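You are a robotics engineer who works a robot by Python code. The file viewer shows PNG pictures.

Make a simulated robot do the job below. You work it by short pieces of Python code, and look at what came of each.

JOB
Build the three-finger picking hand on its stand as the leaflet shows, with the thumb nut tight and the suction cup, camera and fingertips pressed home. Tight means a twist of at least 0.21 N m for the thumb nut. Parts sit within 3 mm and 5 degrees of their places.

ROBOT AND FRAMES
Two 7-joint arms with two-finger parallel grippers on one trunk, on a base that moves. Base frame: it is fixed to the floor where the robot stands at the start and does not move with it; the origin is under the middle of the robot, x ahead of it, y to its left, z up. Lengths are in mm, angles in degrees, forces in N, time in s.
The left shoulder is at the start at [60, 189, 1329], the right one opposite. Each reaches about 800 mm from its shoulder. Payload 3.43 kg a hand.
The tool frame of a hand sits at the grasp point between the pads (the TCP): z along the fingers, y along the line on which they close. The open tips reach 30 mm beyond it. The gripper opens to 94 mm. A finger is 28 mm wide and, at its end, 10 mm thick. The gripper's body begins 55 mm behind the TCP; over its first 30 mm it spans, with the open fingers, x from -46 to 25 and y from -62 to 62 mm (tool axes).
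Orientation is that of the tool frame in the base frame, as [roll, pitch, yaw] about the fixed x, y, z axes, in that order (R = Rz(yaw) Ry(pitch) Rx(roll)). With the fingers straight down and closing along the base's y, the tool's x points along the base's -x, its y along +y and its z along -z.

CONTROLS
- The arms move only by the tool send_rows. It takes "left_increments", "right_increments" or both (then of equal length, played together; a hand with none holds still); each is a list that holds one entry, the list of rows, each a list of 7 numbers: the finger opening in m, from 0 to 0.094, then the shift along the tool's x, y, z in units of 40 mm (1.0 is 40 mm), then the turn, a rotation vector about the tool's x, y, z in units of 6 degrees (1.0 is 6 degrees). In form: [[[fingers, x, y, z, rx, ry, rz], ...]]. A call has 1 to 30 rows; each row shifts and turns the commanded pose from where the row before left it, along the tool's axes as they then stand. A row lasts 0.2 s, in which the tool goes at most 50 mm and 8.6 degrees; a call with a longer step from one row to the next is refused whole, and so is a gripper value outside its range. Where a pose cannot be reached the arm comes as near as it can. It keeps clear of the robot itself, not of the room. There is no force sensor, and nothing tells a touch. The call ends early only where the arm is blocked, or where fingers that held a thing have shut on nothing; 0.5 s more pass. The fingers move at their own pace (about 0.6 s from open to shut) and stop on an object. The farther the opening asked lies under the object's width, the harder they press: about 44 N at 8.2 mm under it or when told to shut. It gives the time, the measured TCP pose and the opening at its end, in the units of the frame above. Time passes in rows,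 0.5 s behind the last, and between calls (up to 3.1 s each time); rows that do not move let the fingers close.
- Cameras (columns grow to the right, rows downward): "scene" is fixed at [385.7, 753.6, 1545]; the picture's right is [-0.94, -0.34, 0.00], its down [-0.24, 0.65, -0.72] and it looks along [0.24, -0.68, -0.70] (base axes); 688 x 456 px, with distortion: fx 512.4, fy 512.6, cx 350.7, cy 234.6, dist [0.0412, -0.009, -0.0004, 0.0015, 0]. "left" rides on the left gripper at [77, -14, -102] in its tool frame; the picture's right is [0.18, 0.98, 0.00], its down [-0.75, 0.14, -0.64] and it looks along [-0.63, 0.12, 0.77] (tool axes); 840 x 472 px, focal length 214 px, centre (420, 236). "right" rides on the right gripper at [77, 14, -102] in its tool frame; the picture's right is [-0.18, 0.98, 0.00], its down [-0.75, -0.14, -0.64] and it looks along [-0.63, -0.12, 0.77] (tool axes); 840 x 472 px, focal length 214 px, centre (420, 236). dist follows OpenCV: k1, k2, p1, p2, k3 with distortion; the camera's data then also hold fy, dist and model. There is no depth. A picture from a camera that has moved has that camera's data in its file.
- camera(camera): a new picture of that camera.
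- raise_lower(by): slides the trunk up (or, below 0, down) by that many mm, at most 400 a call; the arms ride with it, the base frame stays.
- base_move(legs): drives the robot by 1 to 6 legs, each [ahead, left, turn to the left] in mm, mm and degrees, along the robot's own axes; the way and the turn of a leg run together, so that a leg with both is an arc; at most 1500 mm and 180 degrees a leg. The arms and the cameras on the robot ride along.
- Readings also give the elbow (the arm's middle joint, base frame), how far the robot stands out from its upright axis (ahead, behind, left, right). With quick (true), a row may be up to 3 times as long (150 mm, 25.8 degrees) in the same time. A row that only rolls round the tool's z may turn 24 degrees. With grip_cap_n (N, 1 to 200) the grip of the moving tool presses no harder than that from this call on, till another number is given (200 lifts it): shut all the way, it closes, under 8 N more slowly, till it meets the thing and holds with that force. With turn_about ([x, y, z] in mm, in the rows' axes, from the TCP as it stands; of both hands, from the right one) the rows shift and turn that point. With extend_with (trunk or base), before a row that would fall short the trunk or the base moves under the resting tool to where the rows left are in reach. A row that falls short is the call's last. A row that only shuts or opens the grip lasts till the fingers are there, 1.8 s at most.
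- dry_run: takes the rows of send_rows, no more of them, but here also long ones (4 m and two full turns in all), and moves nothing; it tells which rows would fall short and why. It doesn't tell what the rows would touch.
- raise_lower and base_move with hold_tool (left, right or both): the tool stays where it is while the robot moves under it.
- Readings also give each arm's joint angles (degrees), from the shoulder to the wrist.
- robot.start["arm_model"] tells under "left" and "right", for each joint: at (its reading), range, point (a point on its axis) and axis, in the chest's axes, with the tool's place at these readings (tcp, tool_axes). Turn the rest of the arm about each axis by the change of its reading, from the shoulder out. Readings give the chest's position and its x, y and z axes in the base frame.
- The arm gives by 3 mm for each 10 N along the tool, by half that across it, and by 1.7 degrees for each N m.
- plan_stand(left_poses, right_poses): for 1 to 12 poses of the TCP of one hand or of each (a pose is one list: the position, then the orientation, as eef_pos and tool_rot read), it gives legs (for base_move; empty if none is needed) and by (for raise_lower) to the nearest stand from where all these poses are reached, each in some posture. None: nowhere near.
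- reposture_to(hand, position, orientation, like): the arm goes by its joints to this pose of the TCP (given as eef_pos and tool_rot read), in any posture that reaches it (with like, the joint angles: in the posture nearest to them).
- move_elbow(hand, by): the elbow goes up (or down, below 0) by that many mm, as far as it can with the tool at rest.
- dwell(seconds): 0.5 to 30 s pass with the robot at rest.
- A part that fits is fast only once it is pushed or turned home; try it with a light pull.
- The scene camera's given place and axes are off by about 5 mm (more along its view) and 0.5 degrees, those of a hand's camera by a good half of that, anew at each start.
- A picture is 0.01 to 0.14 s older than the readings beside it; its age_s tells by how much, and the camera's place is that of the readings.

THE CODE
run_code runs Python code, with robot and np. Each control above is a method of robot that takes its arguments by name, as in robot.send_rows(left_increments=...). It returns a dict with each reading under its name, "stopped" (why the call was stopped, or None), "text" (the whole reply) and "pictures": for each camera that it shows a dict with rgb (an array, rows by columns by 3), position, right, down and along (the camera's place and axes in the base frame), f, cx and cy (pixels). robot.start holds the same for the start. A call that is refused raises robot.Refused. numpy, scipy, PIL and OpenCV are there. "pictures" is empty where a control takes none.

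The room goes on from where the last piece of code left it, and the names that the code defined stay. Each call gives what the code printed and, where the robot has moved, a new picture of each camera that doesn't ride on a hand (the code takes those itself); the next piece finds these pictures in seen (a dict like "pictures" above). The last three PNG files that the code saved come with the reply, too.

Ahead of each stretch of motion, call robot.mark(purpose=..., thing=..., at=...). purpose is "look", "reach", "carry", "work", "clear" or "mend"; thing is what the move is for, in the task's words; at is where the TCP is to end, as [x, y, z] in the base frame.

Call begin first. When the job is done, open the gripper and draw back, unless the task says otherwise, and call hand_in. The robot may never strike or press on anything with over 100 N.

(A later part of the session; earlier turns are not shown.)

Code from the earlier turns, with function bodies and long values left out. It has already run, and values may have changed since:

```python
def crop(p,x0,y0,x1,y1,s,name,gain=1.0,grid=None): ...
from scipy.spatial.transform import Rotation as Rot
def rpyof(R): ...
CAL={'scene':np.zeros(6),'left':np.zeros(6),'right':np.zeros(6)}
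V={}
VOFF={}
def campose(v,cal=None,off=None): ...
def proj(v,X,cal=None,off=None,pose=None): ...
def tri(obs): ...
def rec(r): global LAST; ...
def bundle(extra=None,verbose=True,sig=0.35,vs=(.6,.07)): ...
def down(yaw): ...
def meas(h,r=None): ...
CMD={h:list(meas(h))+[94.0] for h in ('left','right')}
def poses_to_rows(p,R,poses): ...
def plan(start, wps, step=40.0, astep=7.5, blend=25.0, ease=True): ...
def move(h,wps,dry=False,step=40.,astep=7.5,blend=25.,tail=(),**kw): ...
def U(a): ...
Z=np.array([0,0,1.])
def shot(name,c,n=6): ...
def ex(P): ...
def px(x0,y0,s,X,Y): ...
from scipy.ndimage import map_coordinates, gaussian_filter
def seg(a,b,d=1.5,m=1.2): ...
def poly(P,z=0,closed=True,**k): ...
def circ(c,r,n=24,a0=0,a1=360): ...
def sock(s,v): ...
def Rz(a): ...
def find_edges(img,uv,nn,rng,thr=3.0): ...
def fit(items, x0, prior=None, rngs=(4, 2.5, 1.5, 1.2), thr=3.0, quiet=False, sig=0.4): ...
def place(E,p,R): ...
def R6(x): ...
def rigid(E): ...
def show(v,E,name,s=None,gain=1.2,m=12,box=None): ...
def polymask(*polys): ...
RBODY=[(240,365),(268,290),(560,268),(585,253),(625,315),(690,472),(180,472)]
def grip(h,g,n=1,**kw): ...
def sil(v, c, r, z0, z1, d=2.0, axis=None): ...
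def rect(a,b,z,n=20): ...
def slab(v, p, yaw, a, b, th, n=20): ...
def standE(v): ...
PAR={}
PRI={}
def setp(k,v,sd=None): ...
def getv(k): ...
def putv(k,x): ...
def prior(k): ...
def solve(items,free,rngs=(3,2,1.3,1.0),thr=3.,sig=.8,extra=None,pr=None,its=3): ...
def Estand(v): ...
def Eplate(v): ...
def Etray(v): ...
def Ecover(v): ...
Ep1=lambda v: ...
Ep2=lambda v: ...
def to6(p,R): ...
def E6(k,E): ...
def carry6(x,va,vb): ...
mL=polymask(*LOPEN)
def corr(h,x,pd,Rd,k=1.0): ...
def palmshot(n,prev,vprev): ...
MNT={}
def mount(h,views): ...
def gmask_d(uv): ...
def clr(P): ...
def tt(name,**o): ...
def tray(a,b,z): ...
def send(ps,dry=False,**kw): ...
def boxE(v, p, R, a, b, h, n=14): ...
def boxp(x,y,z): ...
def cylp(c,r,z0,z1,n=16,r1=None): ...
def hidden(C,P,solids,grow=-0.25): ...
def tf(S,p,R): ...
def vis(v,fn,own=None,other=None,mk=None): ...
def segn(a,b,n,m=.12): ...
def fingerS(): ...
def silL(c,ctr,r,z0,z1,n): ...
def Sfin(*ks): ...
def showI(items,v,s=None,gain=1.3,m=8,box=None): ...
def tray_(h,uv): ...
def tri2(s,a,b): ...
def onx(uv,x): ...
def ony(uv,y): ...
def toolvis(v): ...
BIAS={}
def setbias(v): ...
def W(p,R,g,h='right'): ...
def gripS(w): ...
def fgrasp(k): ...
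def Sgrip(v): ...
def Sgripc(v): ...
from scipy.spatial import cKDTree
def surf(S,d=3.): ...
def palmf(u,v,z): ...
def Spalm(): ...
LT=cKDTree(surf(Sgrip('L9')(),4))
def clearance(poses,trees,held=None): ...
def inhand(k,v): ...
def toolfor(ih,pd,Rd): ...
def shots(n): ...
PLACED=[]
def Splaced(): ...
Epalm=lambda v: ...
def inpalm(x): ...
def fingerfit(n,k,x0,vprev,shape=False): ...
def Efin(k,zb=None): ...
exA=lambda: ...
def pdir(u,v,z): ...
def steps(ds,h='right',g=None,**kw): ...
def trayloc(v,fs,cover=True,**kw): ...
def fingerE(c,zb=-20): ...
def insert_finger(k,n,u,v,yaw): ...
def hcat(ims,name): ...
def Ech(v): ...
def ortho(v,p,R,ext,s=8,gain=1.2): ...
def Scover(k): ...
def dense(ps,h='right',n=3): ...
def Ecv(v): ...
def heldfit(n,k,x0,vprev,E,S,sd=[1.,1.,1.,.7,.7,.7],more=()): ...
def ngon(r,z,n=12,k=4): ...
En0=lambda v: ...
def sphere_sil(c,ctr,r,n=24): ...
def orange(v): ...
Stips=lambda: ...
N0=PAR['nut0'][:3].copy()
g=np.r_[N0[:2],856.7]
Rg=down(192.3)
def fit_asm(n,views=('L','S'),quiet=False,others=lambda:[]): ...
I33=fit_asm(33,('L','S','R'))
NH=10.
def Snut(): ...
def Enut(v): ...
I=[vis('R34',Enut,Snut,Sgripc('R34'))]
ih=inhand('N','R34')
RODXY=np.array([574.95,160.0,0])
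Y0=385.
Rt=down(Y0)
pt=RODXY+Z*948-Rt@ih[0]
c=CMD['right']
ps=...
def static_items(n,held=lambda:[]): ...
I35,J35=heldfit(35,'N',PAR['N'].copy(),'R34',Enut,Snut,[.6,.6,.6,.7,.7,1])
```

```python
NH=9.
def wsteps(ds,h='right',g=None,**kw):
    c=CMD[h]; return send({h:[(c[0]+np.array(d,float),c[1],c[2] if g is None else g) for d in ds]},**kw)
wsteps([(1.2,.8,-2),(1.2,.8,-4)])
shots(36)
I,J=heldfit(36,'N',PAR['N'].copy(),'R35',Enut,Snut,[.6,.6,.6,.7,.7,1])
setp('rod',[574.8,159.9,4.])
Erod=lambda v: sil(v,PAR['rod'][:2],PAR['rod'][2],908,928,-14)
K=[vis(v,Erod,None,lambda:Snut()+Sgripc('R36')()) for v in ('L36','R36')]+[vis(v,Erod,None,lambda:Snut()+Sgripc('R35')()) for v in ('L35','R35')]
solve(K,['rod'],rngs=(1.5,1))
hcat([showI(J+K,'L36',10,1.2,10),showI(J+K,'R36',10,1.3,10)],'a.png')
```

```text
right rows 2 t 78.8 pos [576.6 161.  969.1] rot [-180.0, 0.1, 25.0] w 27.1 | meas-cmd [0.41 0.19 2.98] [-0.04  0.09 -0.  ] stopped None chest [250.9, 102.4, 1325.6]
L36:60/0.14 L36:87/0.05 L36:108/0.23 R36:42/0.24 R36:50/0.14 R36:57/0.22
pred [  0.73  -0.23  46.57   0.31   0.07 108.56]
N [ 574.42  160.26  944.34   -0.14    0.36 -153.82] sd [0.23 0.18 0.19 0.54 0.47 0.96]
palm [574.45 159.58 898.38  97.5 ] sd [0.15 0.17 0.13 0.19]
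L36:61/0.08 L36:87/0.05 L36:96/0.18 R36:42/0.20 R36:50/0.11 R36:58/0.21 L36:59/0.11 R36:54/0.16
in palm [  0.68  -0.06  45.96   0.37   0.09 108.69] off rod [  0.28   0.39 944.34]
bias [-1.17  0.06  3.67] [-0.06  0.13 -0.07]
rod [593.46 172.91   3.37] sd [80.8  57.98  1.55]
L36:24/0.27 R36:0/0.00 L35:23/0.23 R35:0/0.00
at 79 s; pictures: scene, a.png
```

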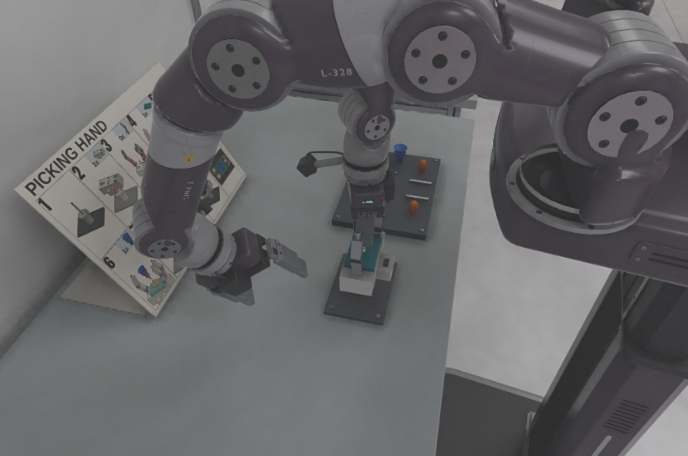

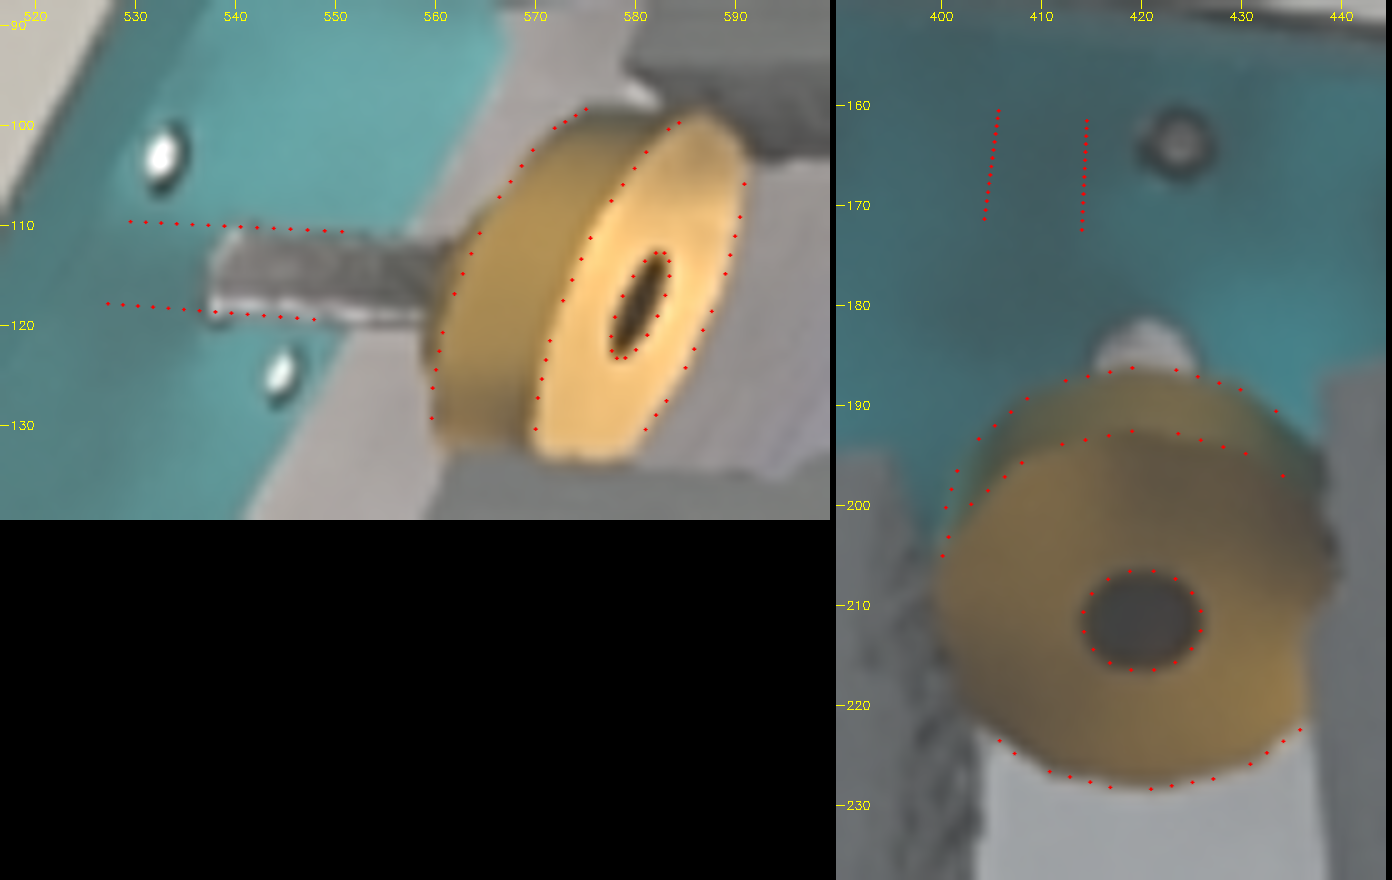

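```python
NH=9.7
wsteps([(.35,-.5,-.5),(.35,-.5,-2),(.35,-.5,-4)])
shots(37)
I,J=heldfit(37,'N',PAR['N'].copy(),'R36',Enut,Snut,[.6,.6,.6,.7,.7,1]); print(inhand('N','R37')[0])
hcat([showI(J,'L37',10,1.2,20),showI(J,'R37',10,1.3,10)],'a.png')
```

```text
right rows 3 t 79.9 pos [576.1 161.2 962.6] rot [-180.0, 0.1, 25.0] w 27.1 | meas-cmd [-0.44  0.89  0.48] [-0.04  0.09 -0.  ] stopped None chest [250.9, 102.5, 1325.6]
L37:62/0.09 L37:87/0.05 L37:109/0.20 R37:45/0.26 R37:49/0.12 R37:62/0.24
pred [ -0.3   -0.54  41.54   0.35   0.05 108.68]
N [ 574.96  159.36  939.94   -0.13    0.41 -153.61] sd [0.23 0.18 0.2  0.56 0.48 0.96]
palm [574.41 159.53 898.35  97.4 ] sd [0.15 0.16 0.13 0.18]
L37:62/0.10 L37:87/0.05 L37:89/0.14 R37:46/0.22 R37:50/0.10 R37:59/0.21 L37:59/0.19 R37:55/0.14
in palm [ -0.24  -0.52  41.59   0.42   0.08 108.99] off rod [ -0.68  -0.03 939.94]
bias [-0.92 -0.34  3.24] [-0.02  0.11 -0.09]
[-0.82  0.29 25.42]
at 80 s; pictures: scene, a.png
```

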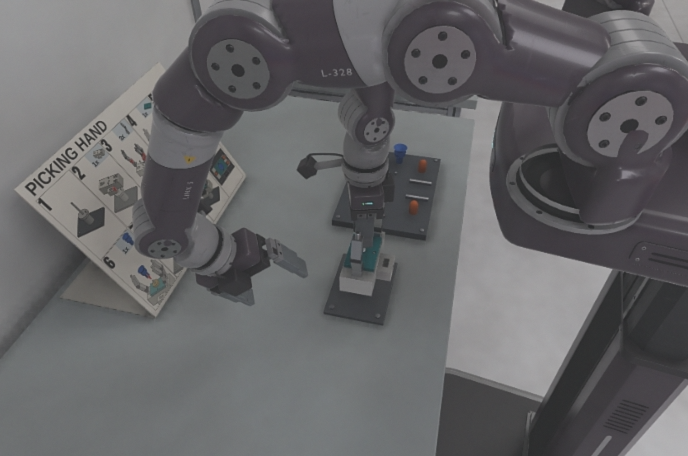

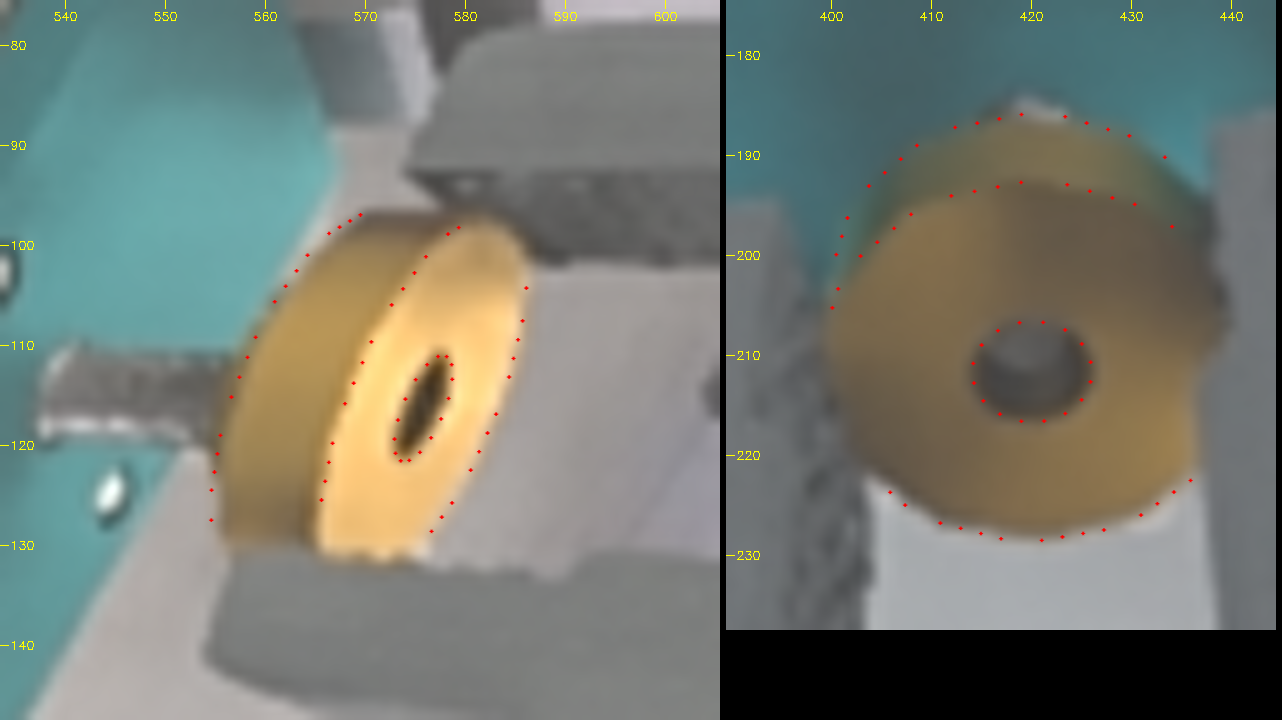

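```python
NH=9.3
def nutshot(n,show=True):
    shots(n)
    I,J=heldfit(n,'N',PAR['N'].copy(),f'R{n-1}',Enut,Snut,[.6,.6,1.,.7,.7,1.5]); print('in hand',inhand('N',f'R{n}')[0],'tcp z',toolvis(f'R{n}')[0][2])
    if show: hcat([showI(J,f'L{n}',8,1.2,box=(520,80,610,150)),showI(J,f'R{n}',8,1.3,box=(385,175,455,245))],'a.png')
wsteps([(0,0,-2),(0,0,-4)])
nutshot(38)
```

```text
right rows 2 t 80.5 pos [576.1 160.4 959.5] rot [-180.0, 0.1, 25.0] w 27.1 | meas-cmd [-0.44  0.09  1.38] [-0.04  0.09 -0.  ] stopped None chest [250.9, 102.5, 1325.6]
L38:61/0.11 L38:87/0.05 L38:94/0.20 R38:45/0.33 R38:50/0.16 R38:57/0.26
pred [ -0.42  -0.4   37.4    0.44   0.09 109.12]
N [ 574.91  159.16  935.74   -0.1     0.3  -152.82] sd [0.23 0.19 0.22 0.56 0.48 1.38]
palm [574.45 159.55 898.35  97.42] sd [0.15 0.17 0.13 0.19]
L38:59/0.09 L38:87/0.05 L38:77/0.15 R38:44/0.27 R38:50/0.15 R38:61/0.18 L38:54/0.12 R38:52/0.19
in palm [ -0.45  -0.4   37.39   0.31   0.06 109.76] off rod [ -0.87   0.04 935.74]
bias [-0.99 -0.5   3.04] [-0.04  0.12  0.04]
in hand [-0.8   0.33 25.43] tcp z 961.1621202947425
at 81 s; pictures: scene, a.png
```

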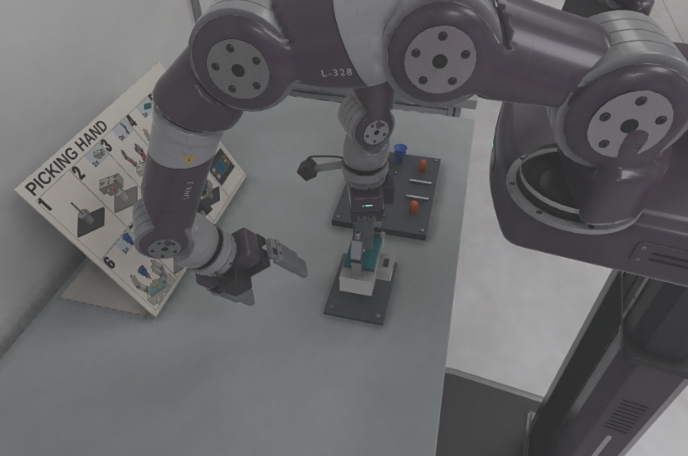

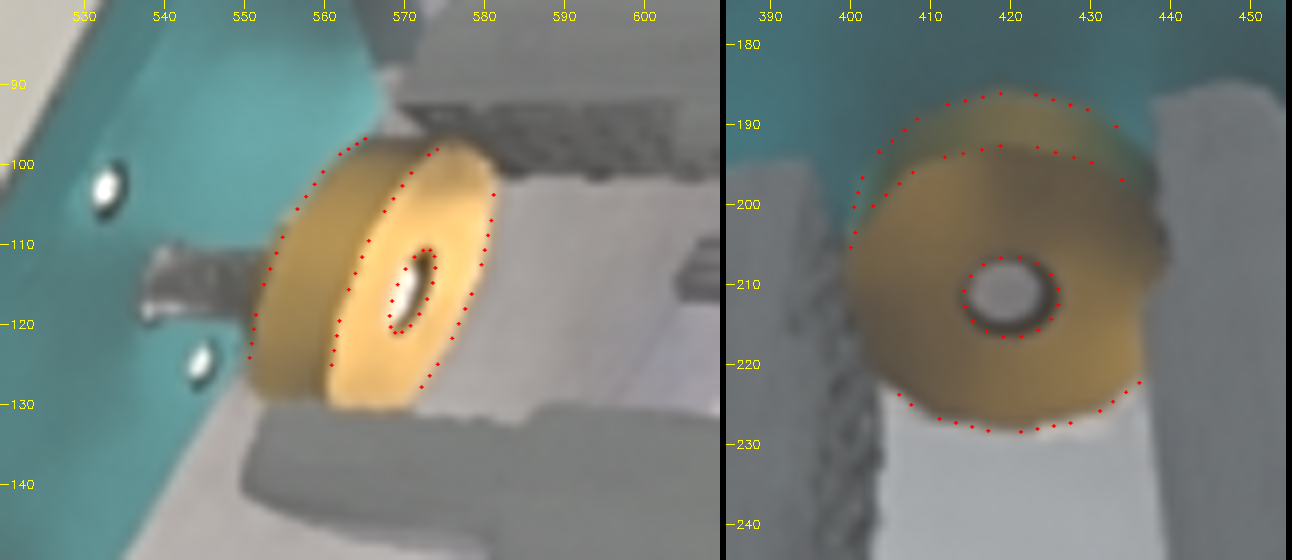

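```python
n=38
for i in range(3):
    z0=PAR['N'][2]
    wsteps([(-.05,.3,-2),(-.05,.3,-4.5)] if i==0 else [(0,0,-2),(0,0,-4.5)])
    n+=1; nutshot(n)
    if z0-PAR['N'][2]<3.7: break
print(n)
```

```text
right rows 2 t 81.2 pos [577.5 159.7 954.4] rot [-180.0, 0.1, 25.0] w 27.1 | meas-cmd [ 1.01 -0.91  0.78] [-0.04  0.09 -0.  ] stopped None chest [250.9, 102.5, 1325.6]
L39:61/0.11 L39:87/0.05 L39:72/0.26 R39:47/0.27 R39:50/0.07 R39:56/0.28
pred [ -0.48  -0.14  32.48   0.27   0.05 109.68]
N [ 574.9   159.28  931.31   -0.05    0.13 -152.27] sd [0.23 0.2  0.23 0.56 0.5  1.39]
palm [574.53 159.54 898.36  97.26] sd [0.14 0.16 0.13 0.18]
L39:61/0.13 L39:87/0.06 L39:60/0.15 R39:47/0.25 R39:50/0.08 R39:64/0.22 L39:55/0.13 R39:50/0.25
in palm [ -0.3   -0.34  32.95   0.14   0.04 110.47] off rod [ -0.75   0.03 931.31]
bias [-1.19 -0.88  2.67] [-0.03  0.08 -0.05]
in hand [-0.52  0.24 24.98] tcp z 956.2892243637953
right rows 2 t 81.9 pos [577.  159.9 950.3] rot [-180.0, 0.1, 25.0] w 27.1 | meas-cmd [ 0.51 -0.71  1.18] [-0.04  0.09 -0.  ] stopped None chest [250.9, 102.5, 1325.6]
L40:60/0.13 L40:87/0.04 L40:70/0.19 R40:44/0.28 R40:48/0.10 R40:51/0.19
pred [ -0.11  -0.64  29.34   0.11   0.11 110.47]
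N [ 575.25  159.44  927.75   -0.1     0.03 -151.79] sd [0.24 0.2  0.23 0.57 0.51 1.4 ]
palm [574.46 159.57 898.35  97.43] sd [0.15 0.17 0.13 0.19]
L40:61/0.09 L40:87/0.05 L40:54/0.14 R40:44/0.28 R40:48/0.11 R40:56/0.19 L40:51/0.11 R40:44/0.18
in palm [ -0.24  -0.76  29.4    0.05   0.09 110.78] off rod [ -0.64  -0.33 927.75]
bias [-0.98 -0.6   3.5 ] [-0.1   0.04 -0.04]
in hand [-0.45  0.38 24.87] tcp z 952.6258175120079
40
at 82 s; pictures: scene, a.png
```

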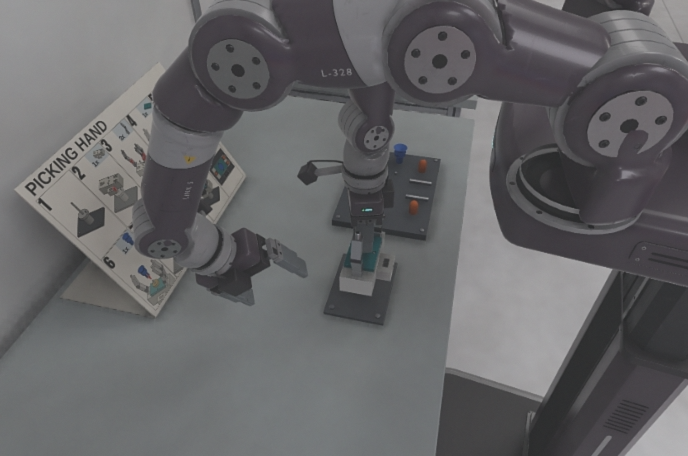

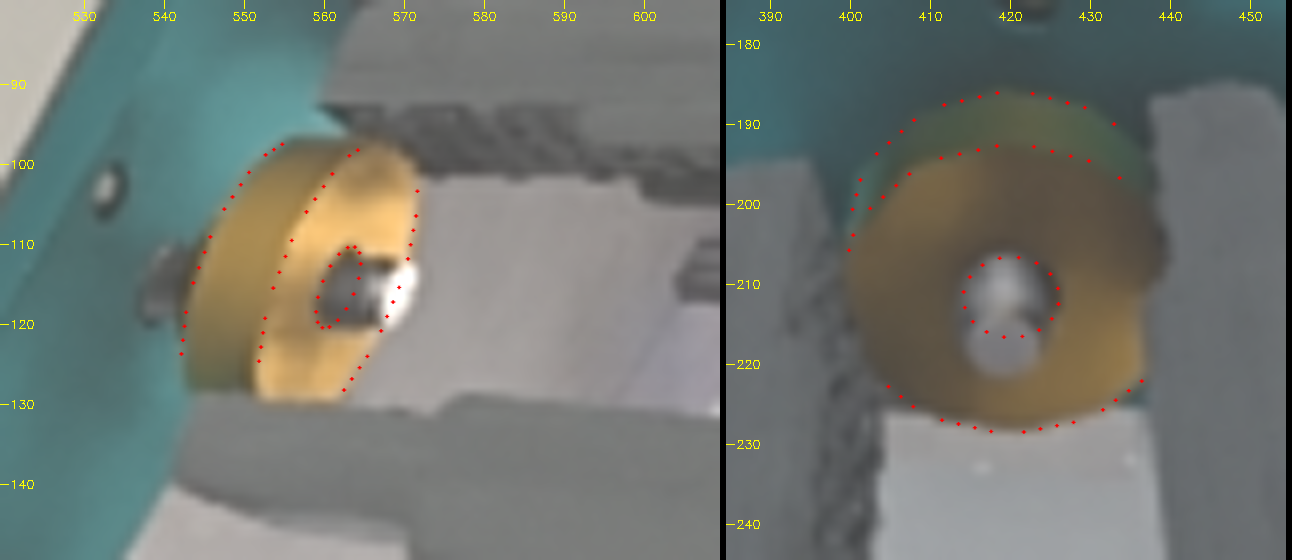

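```python
wsteps([(-.2,.1,-1.5),(-.2,.1,-3)])
nutshot(41)
```

```text
right rows 2 t 82.5 pos [576.2 160.4 949.4] rot [-180.0, 0.0, 25.0] w 27.1 | meas-cmd [-0.09 -0.31  3.28] [ 0.  0. -0.] stopped None chest [250.5, 102.1, 1325.7]
L41:59/0.11 L41:87/0.05 L41:70/0.22 R41:10/0.16 R41:52/0.25 R41:52/0.24
pred [  0.23   3.29  27.94   0.14   0.05 110.76]
N [ 570.83  159.44  925.43    0.      0.18 -151.49] sd [0.3  0.25 0.38 0.64 0.63 1.43]
palm [574.53 159.55 898.36  97.42] sd [0.25 0.16 0.13 0.29]
L41:58/0.10 L41:87/0.05 L41:57/0.18 R41:11/0.13 R41:49/0.24 R41:50/0.21 L41:15/0.50 R41:38/0.23
in palm [  0.37   3.68  27.06   0.18  -0.03 111.08] off rod [ -0.07   4.05 925.43]
bias [-4.7  -0.77  4.96] [-0.08  0.16 -0.06]
in hand [-0.82  0.13 25.66] tcp z 951.0856961217964
at 83 s; pictures: scene, a.png
```

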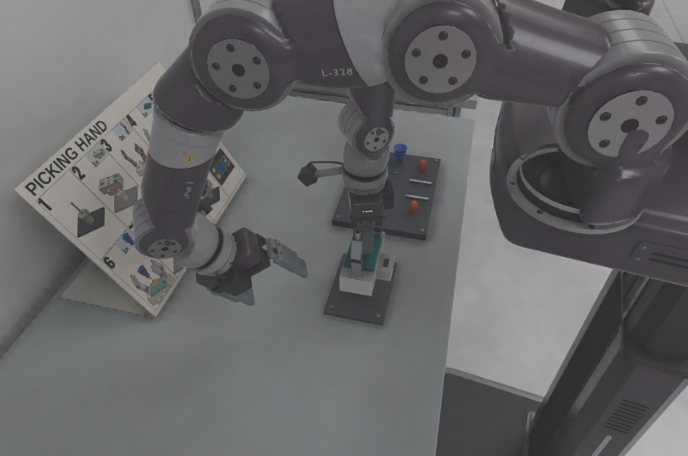

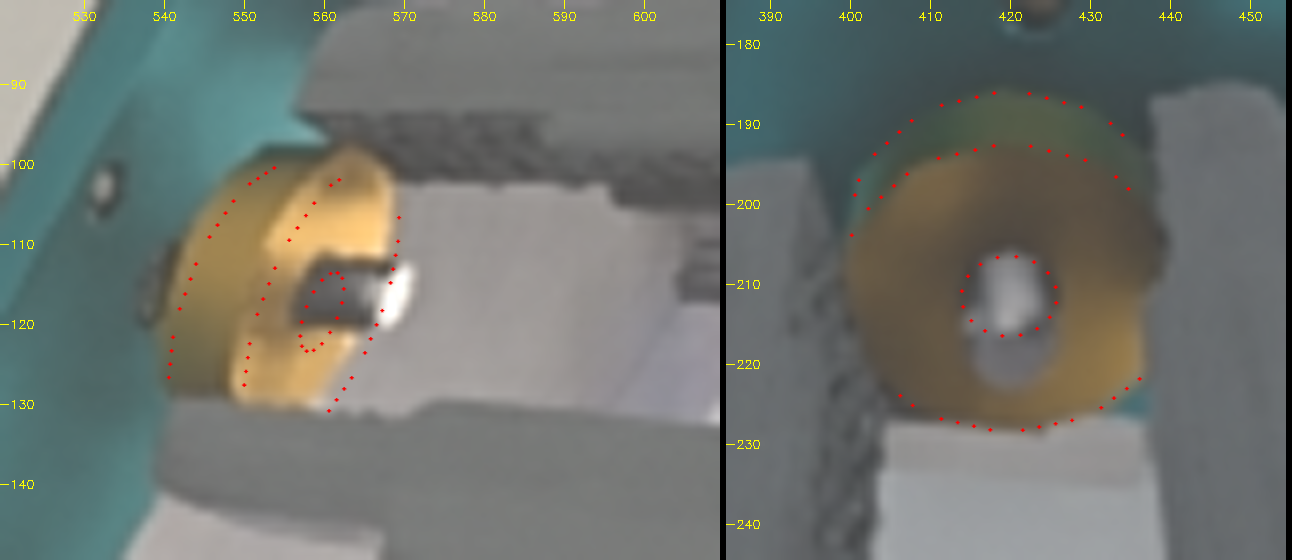

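```python
def seed(v,C,R):
    VOFF.pop(v,None); campose(v); R0_=V[v]['R0_']
    VOFF[v]=np.r_[R0_.T@(C-V[v]['position']),np.degrees(Rot.from_matrix(R0_.T@R).as_rotvec())]-CAL[V[v]['cam']]
def score(items):
    s=0
    for v,fn,mk in items:
        E=fn(v); uv=proj(v,E[:,:3]); t=proj(v,E[:,:3]+.1*E[:,3:])-uv; t/=np.linalg.norm(t,axis=1)[:,None]+1e-12
        off,ok=find_edges(V[v]['rgb'],uv,np.c_[-t[:,1],t[:,0]],1.0); ok&=mk(uv) if mk else True; s+=(np.abs(off[ok])<.5).sum()
    return s
def locate(n,held=lambda:[],Lref='L40'):
    L,R_=f'L{n}',f'R{n}'; I=static_items(n,held)
    seed(L,*campose(Lref)); IL=[i for i in I if i[0]==L]; IR=[i for i in I if i[0]==R_]
    solve(IL,['v:'+L],rngs=(2.5,1.5),its=2,pr=[])
    best=None
    for mode in (0,1):
        if mode==0: VOFF.pop(R_,None)
        else:
            c=V[R_]['cmd']['right']; p=c[0]+BIAS['right'][0]; R=BIAS['right'][1]@c[1]; seed(R_,p+R@MNT['right'][0],R@MNT['right'][1])
        solve(IR,['v:'+R_],rngs=(3,2,1.3),its=2,pr=[]); s=score(IR)
        if best is None or s>best[0]: best=(s,VOFF[R_].copy())
    VOFF[R_]=best[1]; return I
def heldfit(n,k,x0,vprev,E,S,sd=[1.,1.,1.,.7,.7,.7],more=()):
    L,R_=f'L{n}',f'R{n}'
    setp(k,carry6(x0,vprev,R_),sd)
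    I=locate(n,S)
    setp(k,carry6(x0,vprev,R_),sd); print('pred',inpalm(PAR[k]))
    J=[vis(v,E,S,lambda:Sgripc(R_)()+Splaced()+Spalm()[:1],m) for v,m in ((L,mL),(R_,None))]
    solve(I+J+list(more),[k,'palm','v:'+L,'v:'+R_],rngs=(2.5,1.5,1.0),its=2,pr=[k,'palm'])
    print('in palm',inpalm(PAR[k])); setbias(R_)
    return I,J
setbias('R40'); xN=np.array([575.25,159.44,927.75,-.1,.03,-153.5])
I,J=heldfit(41,'N',xN,'R40',Enut,Snut,[.6,.6,1.,.7,.7,1.]); print(inhand('N','R41')[0],toolvis('R41')[0])
```

```text
bias [-0.98 -0.6   3.5 ] [-0.1   0.04 -0.04]
L41:59/0.10 L41:87/0.05 L41:69/0.20
R41:9/0.17 R41:50/0.31 R41:52/0.22
R41:48/0.26 R41:48/0.13 R41:56/0.29
pred [  0.25  -0.44  27.34   0.02   0.06 109.05]
N [ 574.74  160.    925.5    -0.1     0.19 -153.31] sd [0.25 0.21 0.25 0.58 0.53 0.97]
palm [574.42 159.54 898.34  97.28] sd [0.15 0.16 0.13 0.18]
L41:58/0.10 L41:87/0.05 L41:56/0.19 R41:46/0.25 R41:48/0.13 R41:60/0.29 L41:51/0.17 R41:39/0.24
in palm [  0.42  -0.37  27.15   0.2    0.08 109.41]
bias [-1.17 -0.32  4.43] [-0.06  0.01 -0.06]
[-0.5   0.17 25.05] [575.12 160.39 950.55]
at 83 s; pictures: none, as the robot has not moved
```

```python
ECC=np.array([-1.6,.2,0])
def turnposes(start,dang,dz,g=None,amax=23.5):
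    p,R,g0=start; n=1
    while True:
        w=np.ones(n)
        if n>=4: w[0]=w[-1]=.55
        if w.sum()*amax>=abs(dang): break
        n+=1
    s=np.cumsum(w)/w.sum(); ax=p+R@ECC
    return [(ax-Rz(dang*t)@R@ECC+Z*dz*t,Rz(dang*t)@R,g0 if g is None else g) for t in s]
robot.mark(purpose='work',thing='thumb nut',at=(CMD['right'][0]-Z*10).tolist())
ps=turnposes(CMD['right'],-330,-1.5)
clearance([(p+BIAS['right'][0],R,g) for p,R,g in ps],{'F':cKDTree(surf(Splaced()[:-1])),'left':LT},([],27))
try:
    r=send({'right':ps}); print(r['text'])
    nutshot(42)
except Exception as e: print('ERR',e)
```

```text
F [ 8  8  8 14 16 15  7  7  8  7  8 16 15 13  7]
left [84 83 88 83 89 92 92 93 84 85 86 82 60 52 54]
right rows 15 t 86.0 pos [575.6 160.2 948.9] rot [-179.9, 0.3, 55.3] w 27.1 | meas-cmd [-0.08 -1.08  4.28] [-0.19  0.25  0.3 ] stopped None chest [251.4, 102.9, 1325.9]
t: 86.0
left_eef_pos: [682.6, 308.1, 948.8]
left_tool_rot: [146.8, -11.8, -55.4]
left_gripper_width: 94.2
left_joint angles: [14.1, 74.0, 10.3, 71.4, 25.2, 55.8, 86.8]
left_elbow: [611.8, 366.8, 1352.4]
right_eef_pos: [575.6, 160.2, 948.9]
right_tool_rot: [-179.9, 0.3, 55.3]
right_gripper_width: 27.1
right_joint angles: [-43.2, 55.8, 20.9, 95.8, 0.3, 7.7, 167.5]
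right_elbow: [523.8, 112.9, 1417.7]
right joints allow a turn about the tool's z of: [0.0, -340.0]
trunk travel left (down, up): [-902.0, 88.0]
robot x, y, heading: [251.0, 100.2, 0.1]
stands out: [565.0, 252.0, 360.0, 281.0]
chest position: [251.4, 102.9, 1325.9]
chest axes: [[1.0, -0.0001, -0.0018], [0.0001, 1.0, -0.0007], [0.0018, 0.0007, 1.0]]
L42:59/0.11 L42:87/0.05 L42:65/0.24
R42:16/0.19 R42:65/0.12 R42:40/0.43
R42:50/0.22 R42:63/0.07 R42:55/0.25
pred [  0.26  -0.25  25.66   0.32   0.22 139.84]
N [ 574.79  159.84  924.27   -0.37    0.41 -122.33] sd [0.22 0.22 0.28 0.56 0.58 1.38]
palm [574.53 159.54 898.35  97.45] sd [0.14 0.14 0.13 0.17]
L42:60/0.10 L42:87/0.06 L42:47/0.14 R42:50/0.25 R42:63/0.07 R42:66/0.20 L42:44/0.21 R42:49/0.19
in palm [  0.26  -0.3   25.92   0.45   0.32 140.22]
bias [-0.84 -0.85  4.38] [-0.14  0.15  0.38]
in hand [-0.42  0.32 24.73] tcp z 948.9962480302493
at 86 s; pictures: scene, a.png
```

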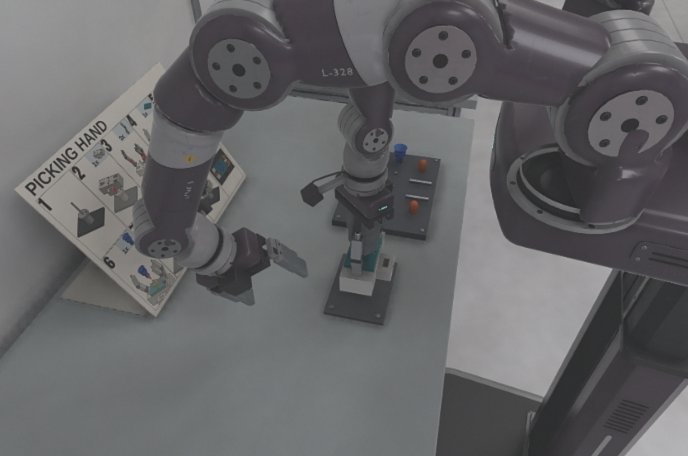

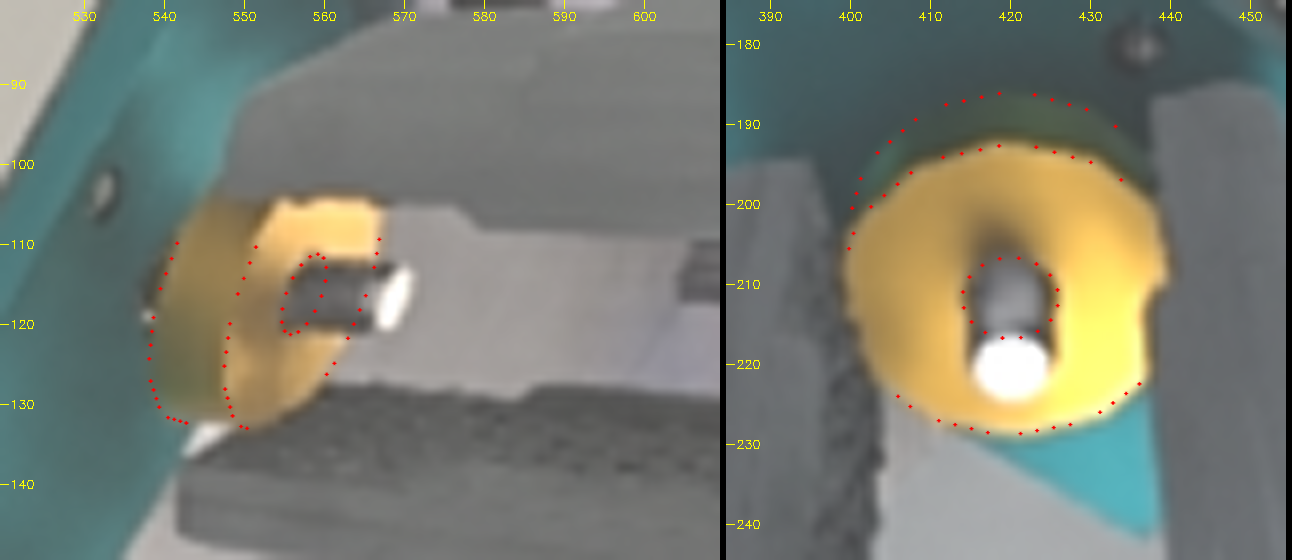

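```python
c=CMD['right']
ps=[(c[0],c[1],38)]; ps+=turnposes(ps[0],330,0,38)
r=send({'right':ps})
def nutlook(n,show=True):
    shots(n); L,R_=f'L{n}',f'R{n}'
    I=locate(n,Snut); x=PAR['N'].copy(); best=None
    J=[vis(v,Enut,Snut,lambda:Sgripc(R_)()+Splaced()+Spalm()[2:3],m) for v,m in ((L,mL),(R_,None))]
    for dz in np.arange(1,-9,-.5):
        PAR['N']=np.r_[574.85,159.75,x[2]+dz,0,0,x[5]]; s=score(J)
        if best is None or s>best[0]: best=(s,PAR['N'].copy())
    setp('N',best[1],[.3,.3,1,.5,.5,10])
    solve(I+J,['N','palm','v:'+L,'v:'+R_],rngs=(1.5,1.0),its=2,pr=['N','palm']); setbias(R_)
    print('nut in palm',inpalm(PAR['N']),'in hand',inhand('N',R_)[0],'tcp over palm',toolvis(R_)[0][2]-PAR['palm'][2])
    if show: hcat([showI(J,L,8,1.2,box=(515,80,605,150)),showI(J,R_,8,1.3,box=(385,175,455,245))],'a.png')
nutlook(43)
```

```text
right rows 16 t 89.9 pos [575.1 161.9 946.5] rot [-179.8, 0.1, 25.3] w 38.0 | meas-cmd [-1.19  1.19  1.88] [0.14 0.18 0.3 ] stopped None chest [253.1, 102.1, 1325.5]
L43:61/0.09 L43:87/0.05 L43:66/0.22
R43:12/0.19 R43:24/0.11 R43:44/0.21
R43:48/0.25 R43:50/0.13 R43:45/0.13
N [ 574.84  159.68  924.31   -0.08    0.24 -117.54] sd [0.18 0.15 0.21 0.41 0.41 2.29]
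palm [574.51 159.52 898.36  97.34] sd [0.14 0.16 0.13 0.18]
L43:61/0.11 L43:87/0.06 L43:52/0.17 R43:47/0.25 R43:50/0.10 R43:53/0.15 L43:64/0.16 R43:59/0.12
bias [-1.   -0.51  2.84] [0.07 0.24 0.24]
nut in palm [  0.12  -0.35  25.95   0.25   0.05 145.12] in hand [-0.56  0.35 23.15] tcp over palm 49.09723586268228
at 90 s; pictures: scene, a.png
```

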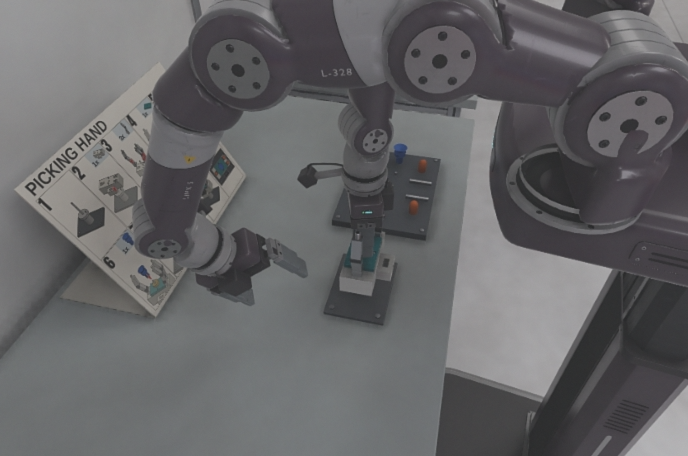

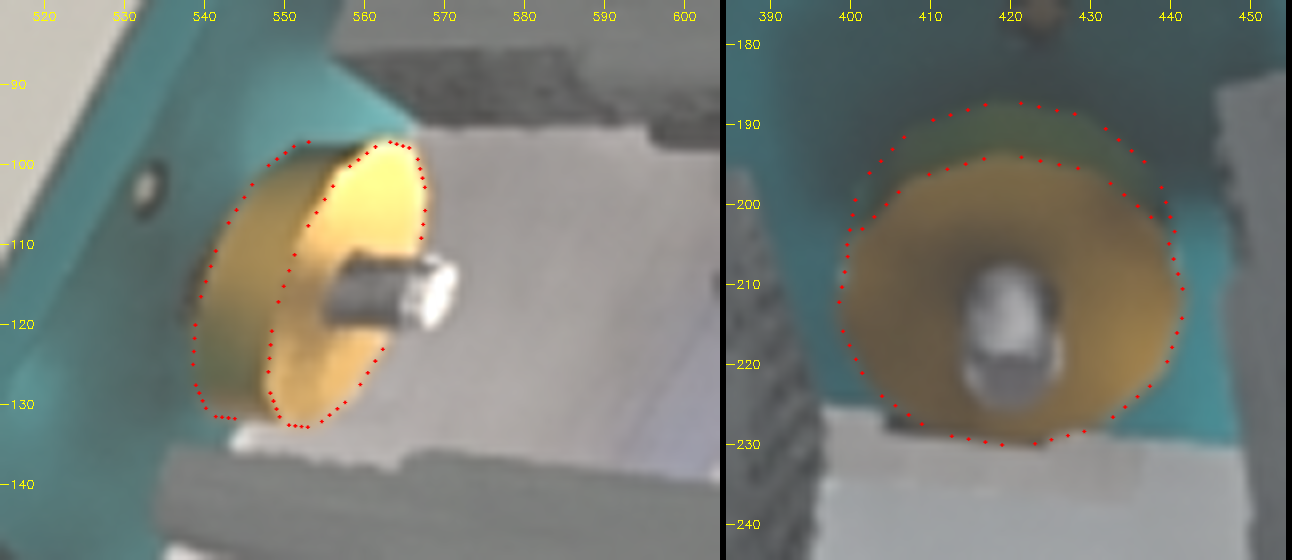

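```python
setp('rail',[24.7,46.3,-57.5])
def Erail(n):
    def fn(v):
        p,R=toolvis(f'R{n}'); a,b,z=PAR['rail']
        return place(np.vstack([rect(a,b,z,14)]+[segn((s*a,t*b,z-2),(s*a,t*b,z-17),8) for s in (1,-1) for t in (1,-1)]),p,R)
    return fn
def Srail(n):
    def f():
        p,R=toolvis(f'R{n}'); a,b,z=PAR['rail']; return tf([boxp((-a,a),(-b,b),(z-40,z))],p,R)
    return f
K=[vis(f'L{n}',Erail(n),Srail(n),Sfin('A','B','C')) for n in (43,42,31)]
solve(K,['rail'],rngs=(3,2,1.5))
hcat([showI(K,'L43',4,1.5,15),showI(K,'L42',4,1.5,15)],'b.png')
def stroke(dang,dz,cap=25):
    grip('right',0,grip_cap_n=cap)
    return send({'right':turnposes(CMD['right'],-dang,dz)})
def rewind(dang,dz=0,g=38):
    c=CMD['right']; ps=[(c[0],c[1],g)]; ps+=turnposes(ps[0],dang,dz,g); return send({'right':ps})
stroke(330,-1.3); rewind(330,0.6); nutlook(44)
```

```text
rail [ 24.    47.24 -56.52] sd [0.14 0.12 0.08]
L43:30/0.59 L42:33/0.45 L31:46/0.44
right rows 1 t 91.1 pos [576.1 160.  945.6] rot [-180.0, 0.1, 25.0] w 28.6 | meas-cmd [-0.19 -0.71  0.98] [-0.04  0.09 -0.  ] stopped None chest [253.2, 102.5, 1325.5]
right rows 15 t 94.4 pos [576.3 163.1 945.2] rot [179.9, -0.1, 55.0] w 27.1 | meas-cmd [0.62 1.82 1.88] [ 0.02 -0.14 -0.  ] stopped None chest [253.0, 102.4, 1331.4]
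right rows 16 t 98.3 pos [575.1 161.4 944.3] rot [-180.0, 0.4, 25.5] w 38.2 | meas-cmd [-1.19  0.69  0.38] [-0.17  0.36  0.5 ] stopped None chest [251.8, 102.8, 1331.9]
L44:63/0.12 L44:87/0.05 L44:62/0.27
R44:50/0.26 R44:50/0.14 R44:45/0.13
R44:52/0.29 R44:50/0.11 R44:47/0.16
N [ 574.86  159.71  923.2    -0.15    0.18 -117.34] sd [0.19 0.15 0.22 0.42 0.42 2.54]
palm [574.54 159.46 898.33  97.44] sd [0.14 0.16 0.13 0.18]
L44:65/0.13 L44:87/0.05 L44:53/0.22 R44:51/0.27 R44:50/0.12 R44:56/0.18 L44:68/0.21 R44:56/0.30
bias [-1.93 -0.32  2.15] [-0.02  0.31  0.44]
nut in palm [  0.2   -0.34  24.86   0.2    0.13 145.22] in hand [ 0.26  0.87 22.87] tcp over palm 47.73537381625192
at 98 s; pictures: scene, b.png, a.png
```

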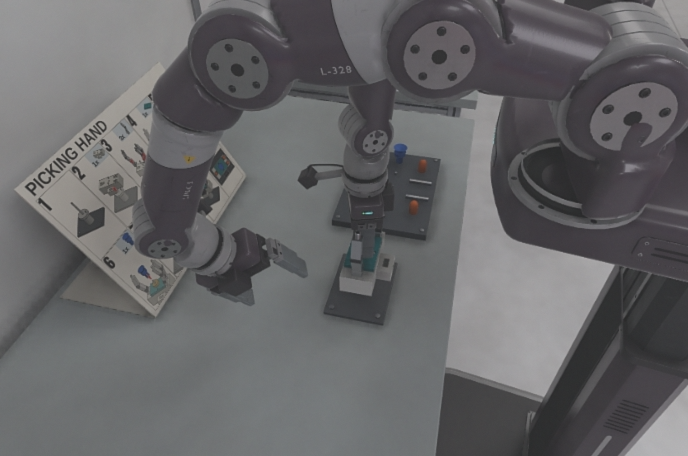

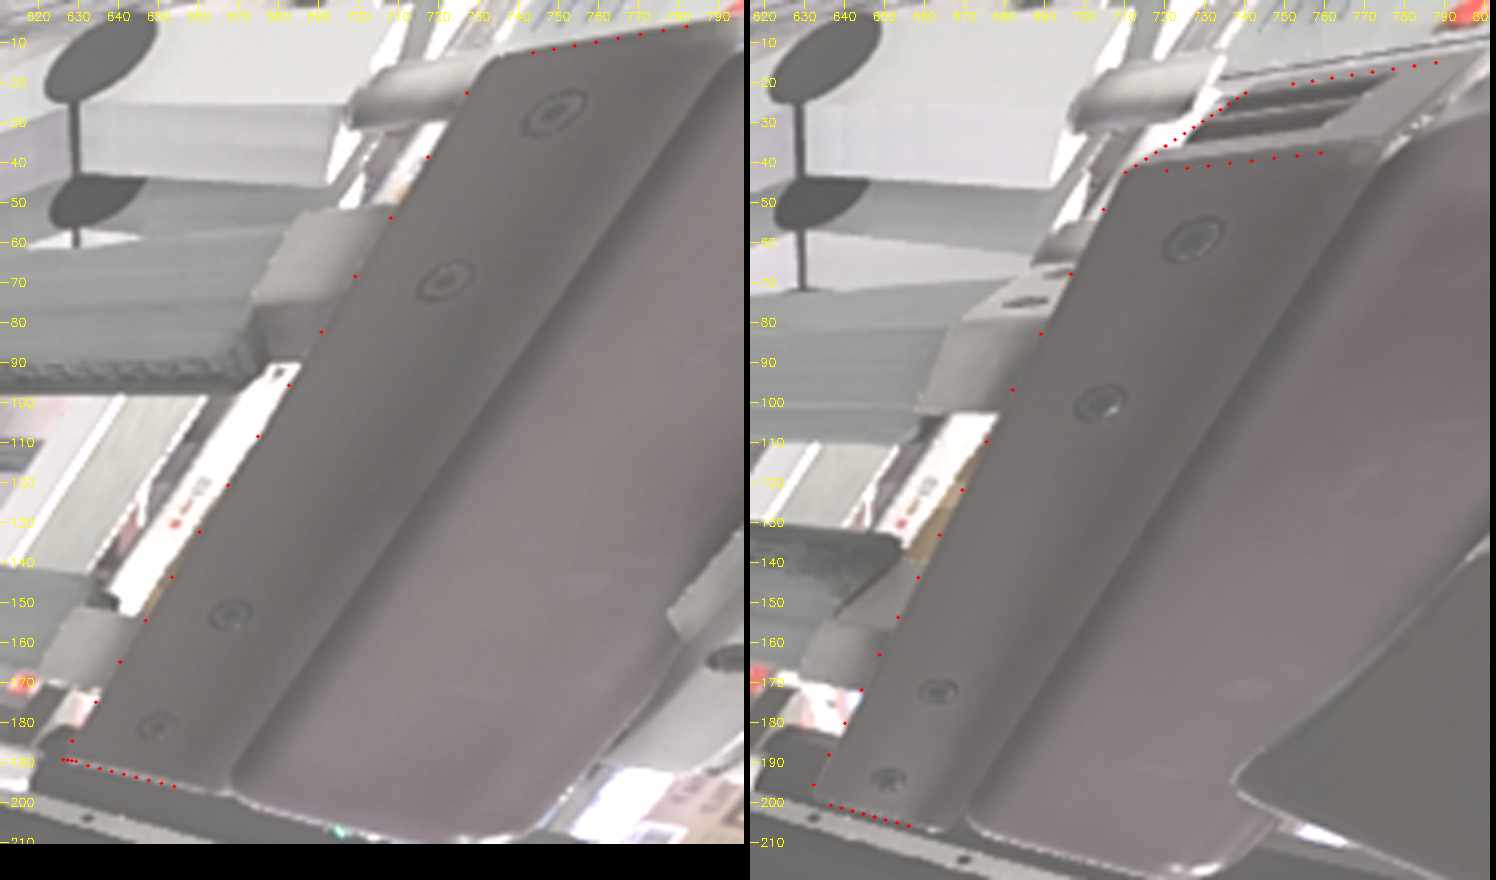

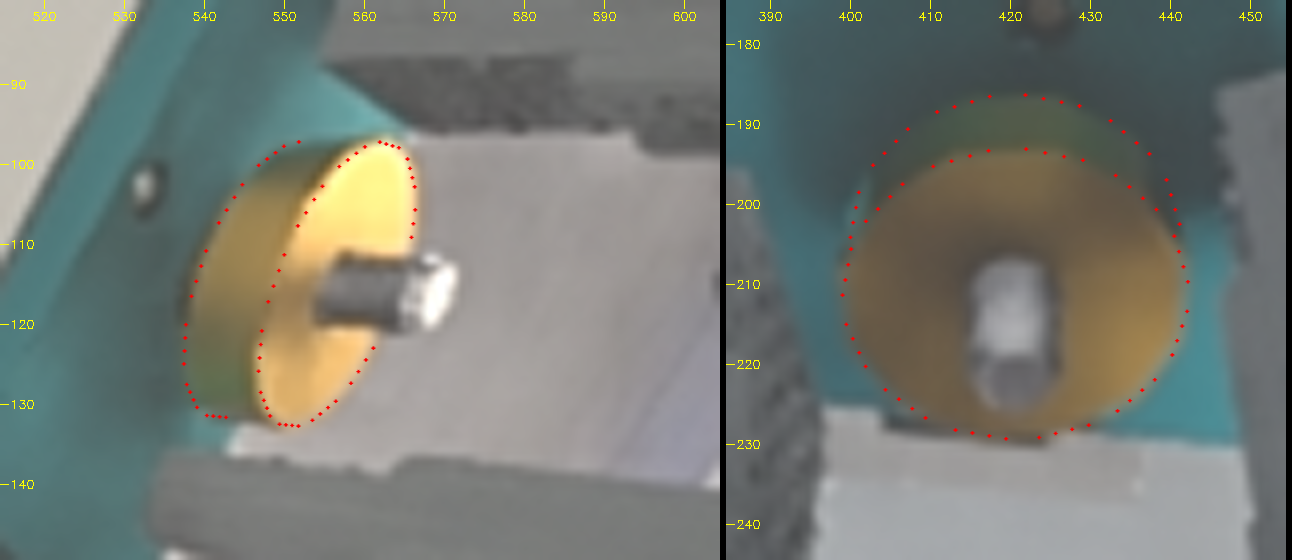

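```python
import io, contextlib
def quiet(f,*a,keep=('nut in palm','bias','in palm','right rows'),**k):
    b=io.StringIO()
    try:
        with contextlib.redirect_stdout(b): o=f(*a,**k)
    finally:
        for l in b.getvalue().splitlines():
            if l.startswith(keep): print(l)
    return o
def stroke(dang,dz,cap=25,amax=23.5):
    c=CMD['right']; ps=[(c[0],c[1],0)]; ps+=turnposes(ps[0],-dang,dz,amax=amax)
    return send({'right':ps},grip_cap_n=cap)
n=44
for i in range(3):
    z0=PAR['N'][2]
    r=stroke(330,-1.15)
    if r['stopped']: break
    h=toolvis(f'R{n}')[0][2]-PAR['palm'][2]
    c=CMD['right']; ps=[(c[0],c[1],38)]; t=turnposes(ps[0],330,0,38); up=1.15+np.clip(47.9-h,-.5,.5)
    ps+=[(p+Z*up,R,g) for p,R,g in t]; send({'right':ps})
    n+=1; quiet(nutlook,n)
    if z0-PAR['N'][2]<.7: break
print(n)
```

```text
right rows 16 t 102.4 pos [575.8 161.  943.7] rot [179.9, 0.2, 55.1] w 28.7 | meas-cmd [ 0.12 -0.28  0.93] [-0.22  0.03  0.1 ] stopped None chest [252.1, 102.6, 1331.8]
right rows 16 t 106.5 pos [577.8 160.6 946. ] rot [-179.8, 0.1, 25.3] w 37.7 | meas-cmd [ 1.51 -0.11  1.91] [0.14 0.18 0.3 ] stopped None chest [251.9, 102.8, 1331.9]
bias [-0.64 -0.41  2.24] [0.06 0.19 0.29]
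nut in palm [  0.14  -0.37  23.66   0.17   0.07 142.65] in hand [-0.89  0.23 24.31] tcp over palm 47.97174757793846
right rows 16 t 110.8 pos [576.1 161.1 942.7] rot [-179.7, 0.1, 54.9] w 28.8 | meas-cmd [ 0.42 -0.18 -0.24] [ 0.09  0.3  -0.1 ] stopped None chest [251.9, 102.3, 1332.5]
right rows 16 t 114.8 pos [576.1 160.4 945.6] rot [-179.7, 0.2, 25.4] w 37.6 | meas-cmd [-0.19 -0.31  1.59] [0.19 0.31 0.4 ] stopped None chest [252.6, 102.5, 1331.4]
bias [-1.34  0.37  1.66] [0.07 0.3  0.34]
nut in palm [  0.24  -0.43  22.56   0.14   0.04 139.1 ] in hand [-0.48  1.27 24.77] tcp over palm 47.33041305440588
right rows 16 t 119.4 pos [577.5 161.3 943.3] rot [180.0, 0.0, 55.4] w 28.9 | meas-cmd [1.82 0.02 0.44] [0.  0.  0.4] stopped None chest [252.8, 102.3, 1331.4]
right rows 16 t 123.3 pos [575.4 162.2 945.5] rot [179.7, 0.0, 25.6] w 37.9 | meas-cmd [-0.89  1.49  0.99] [-0.27 -0.13  0.6 ] stopped None chest [252.6, 102.6, 1331.4]
bias [-1.57  0.38  1.78] [-0.19 -0.12  0.47]
nut in palm [  0.25  -0.32  22.03   0.03   0.05 141.08] in hand [-0.5   1.14 25.93] tcp over palm 47.95741583007339
47
at 123 s; pictures: scene, a.png
```

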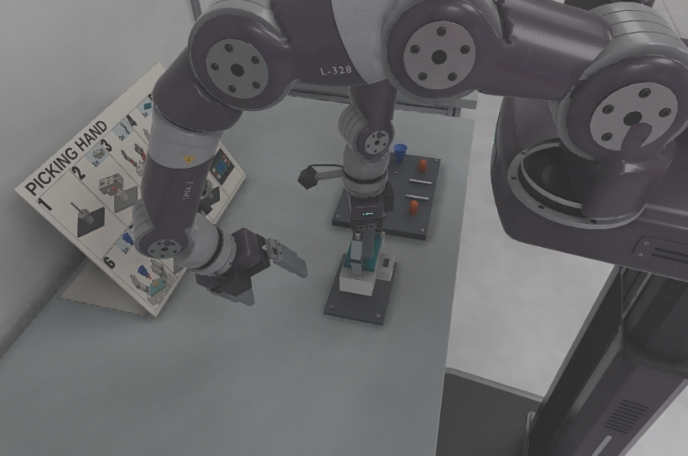

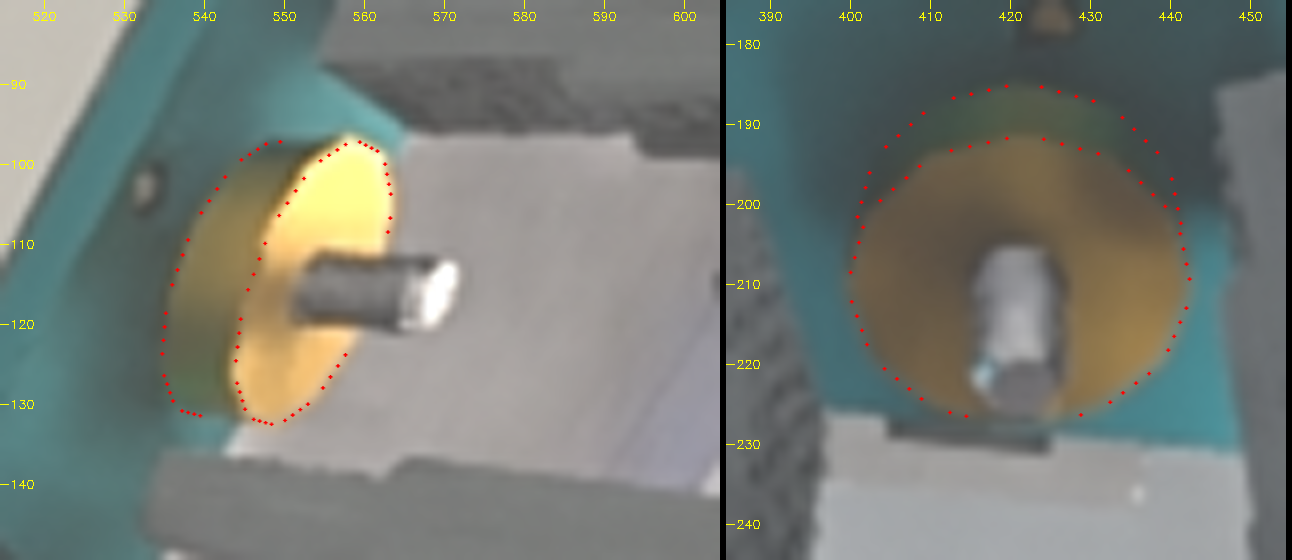

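```python
def nutz(n):
    v=f'L{n}'; C,_=campose(v); d=C-np.array([574.85,159.7,0]); d[2]=0; d/=np.linalg.norm(d); s=np.cross(Z,d); out=[]
    zz=np.arange(900,935,.05)
    for sg,offs in ((-1,(-8,-7,7,8)),(1,(-6,-3,0,3,6))):
        prof=0
        for o in offs:
            P=np.array([574.85,159.7,0])+sg*d*np.sqrt(14.75**2-o*o)+s*o+zz[:,None]*Z; uv=proj(v,P); a=V[v]['rgb']
            prof=prof+np.stack([map_coordinates(a[...,c],[uv[:,1],uv[:,0]],order=3,prefilter=False) for c in range(3)],-1)/len(offs)
        y=(prof[:,0]-prof[:,2])/(prof.sum(1)); g=np.gradient(y); l=np.gradient(prof.sum(1))
        if sg<0: out.append(zz[np.argmin(g)]-898.35)
        else: out+= [zz[np.argmax(g)]-898.35, zz[np.argmax(l*(y>.1)*(zz<zz[np.argmax(g)]+11.5))]-898.35]
    return np.array(out)
for k in (43,44,45,46,47): print(k,'far top, near bottom, near top',nutz(k))
hcat([crop(V[f'L{k}'],525,90,580,140,7,None,1.1) for k in (44,45,46,47)],'a.png')
```

```text
43 far top, near bottom, near top [26.7 15.9 25.9]
44 far top, near bottom, near top [25.6 14.8 24.7]
45 far top, near bottom, near top [24.4 13.7 23.5]
46 far top, near bottom, near top [23.25 12.65 22.5 ]
47 far top, near bottom, near top [22.8  12.15 22.05]
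at 123 s; pictures: a.png
```

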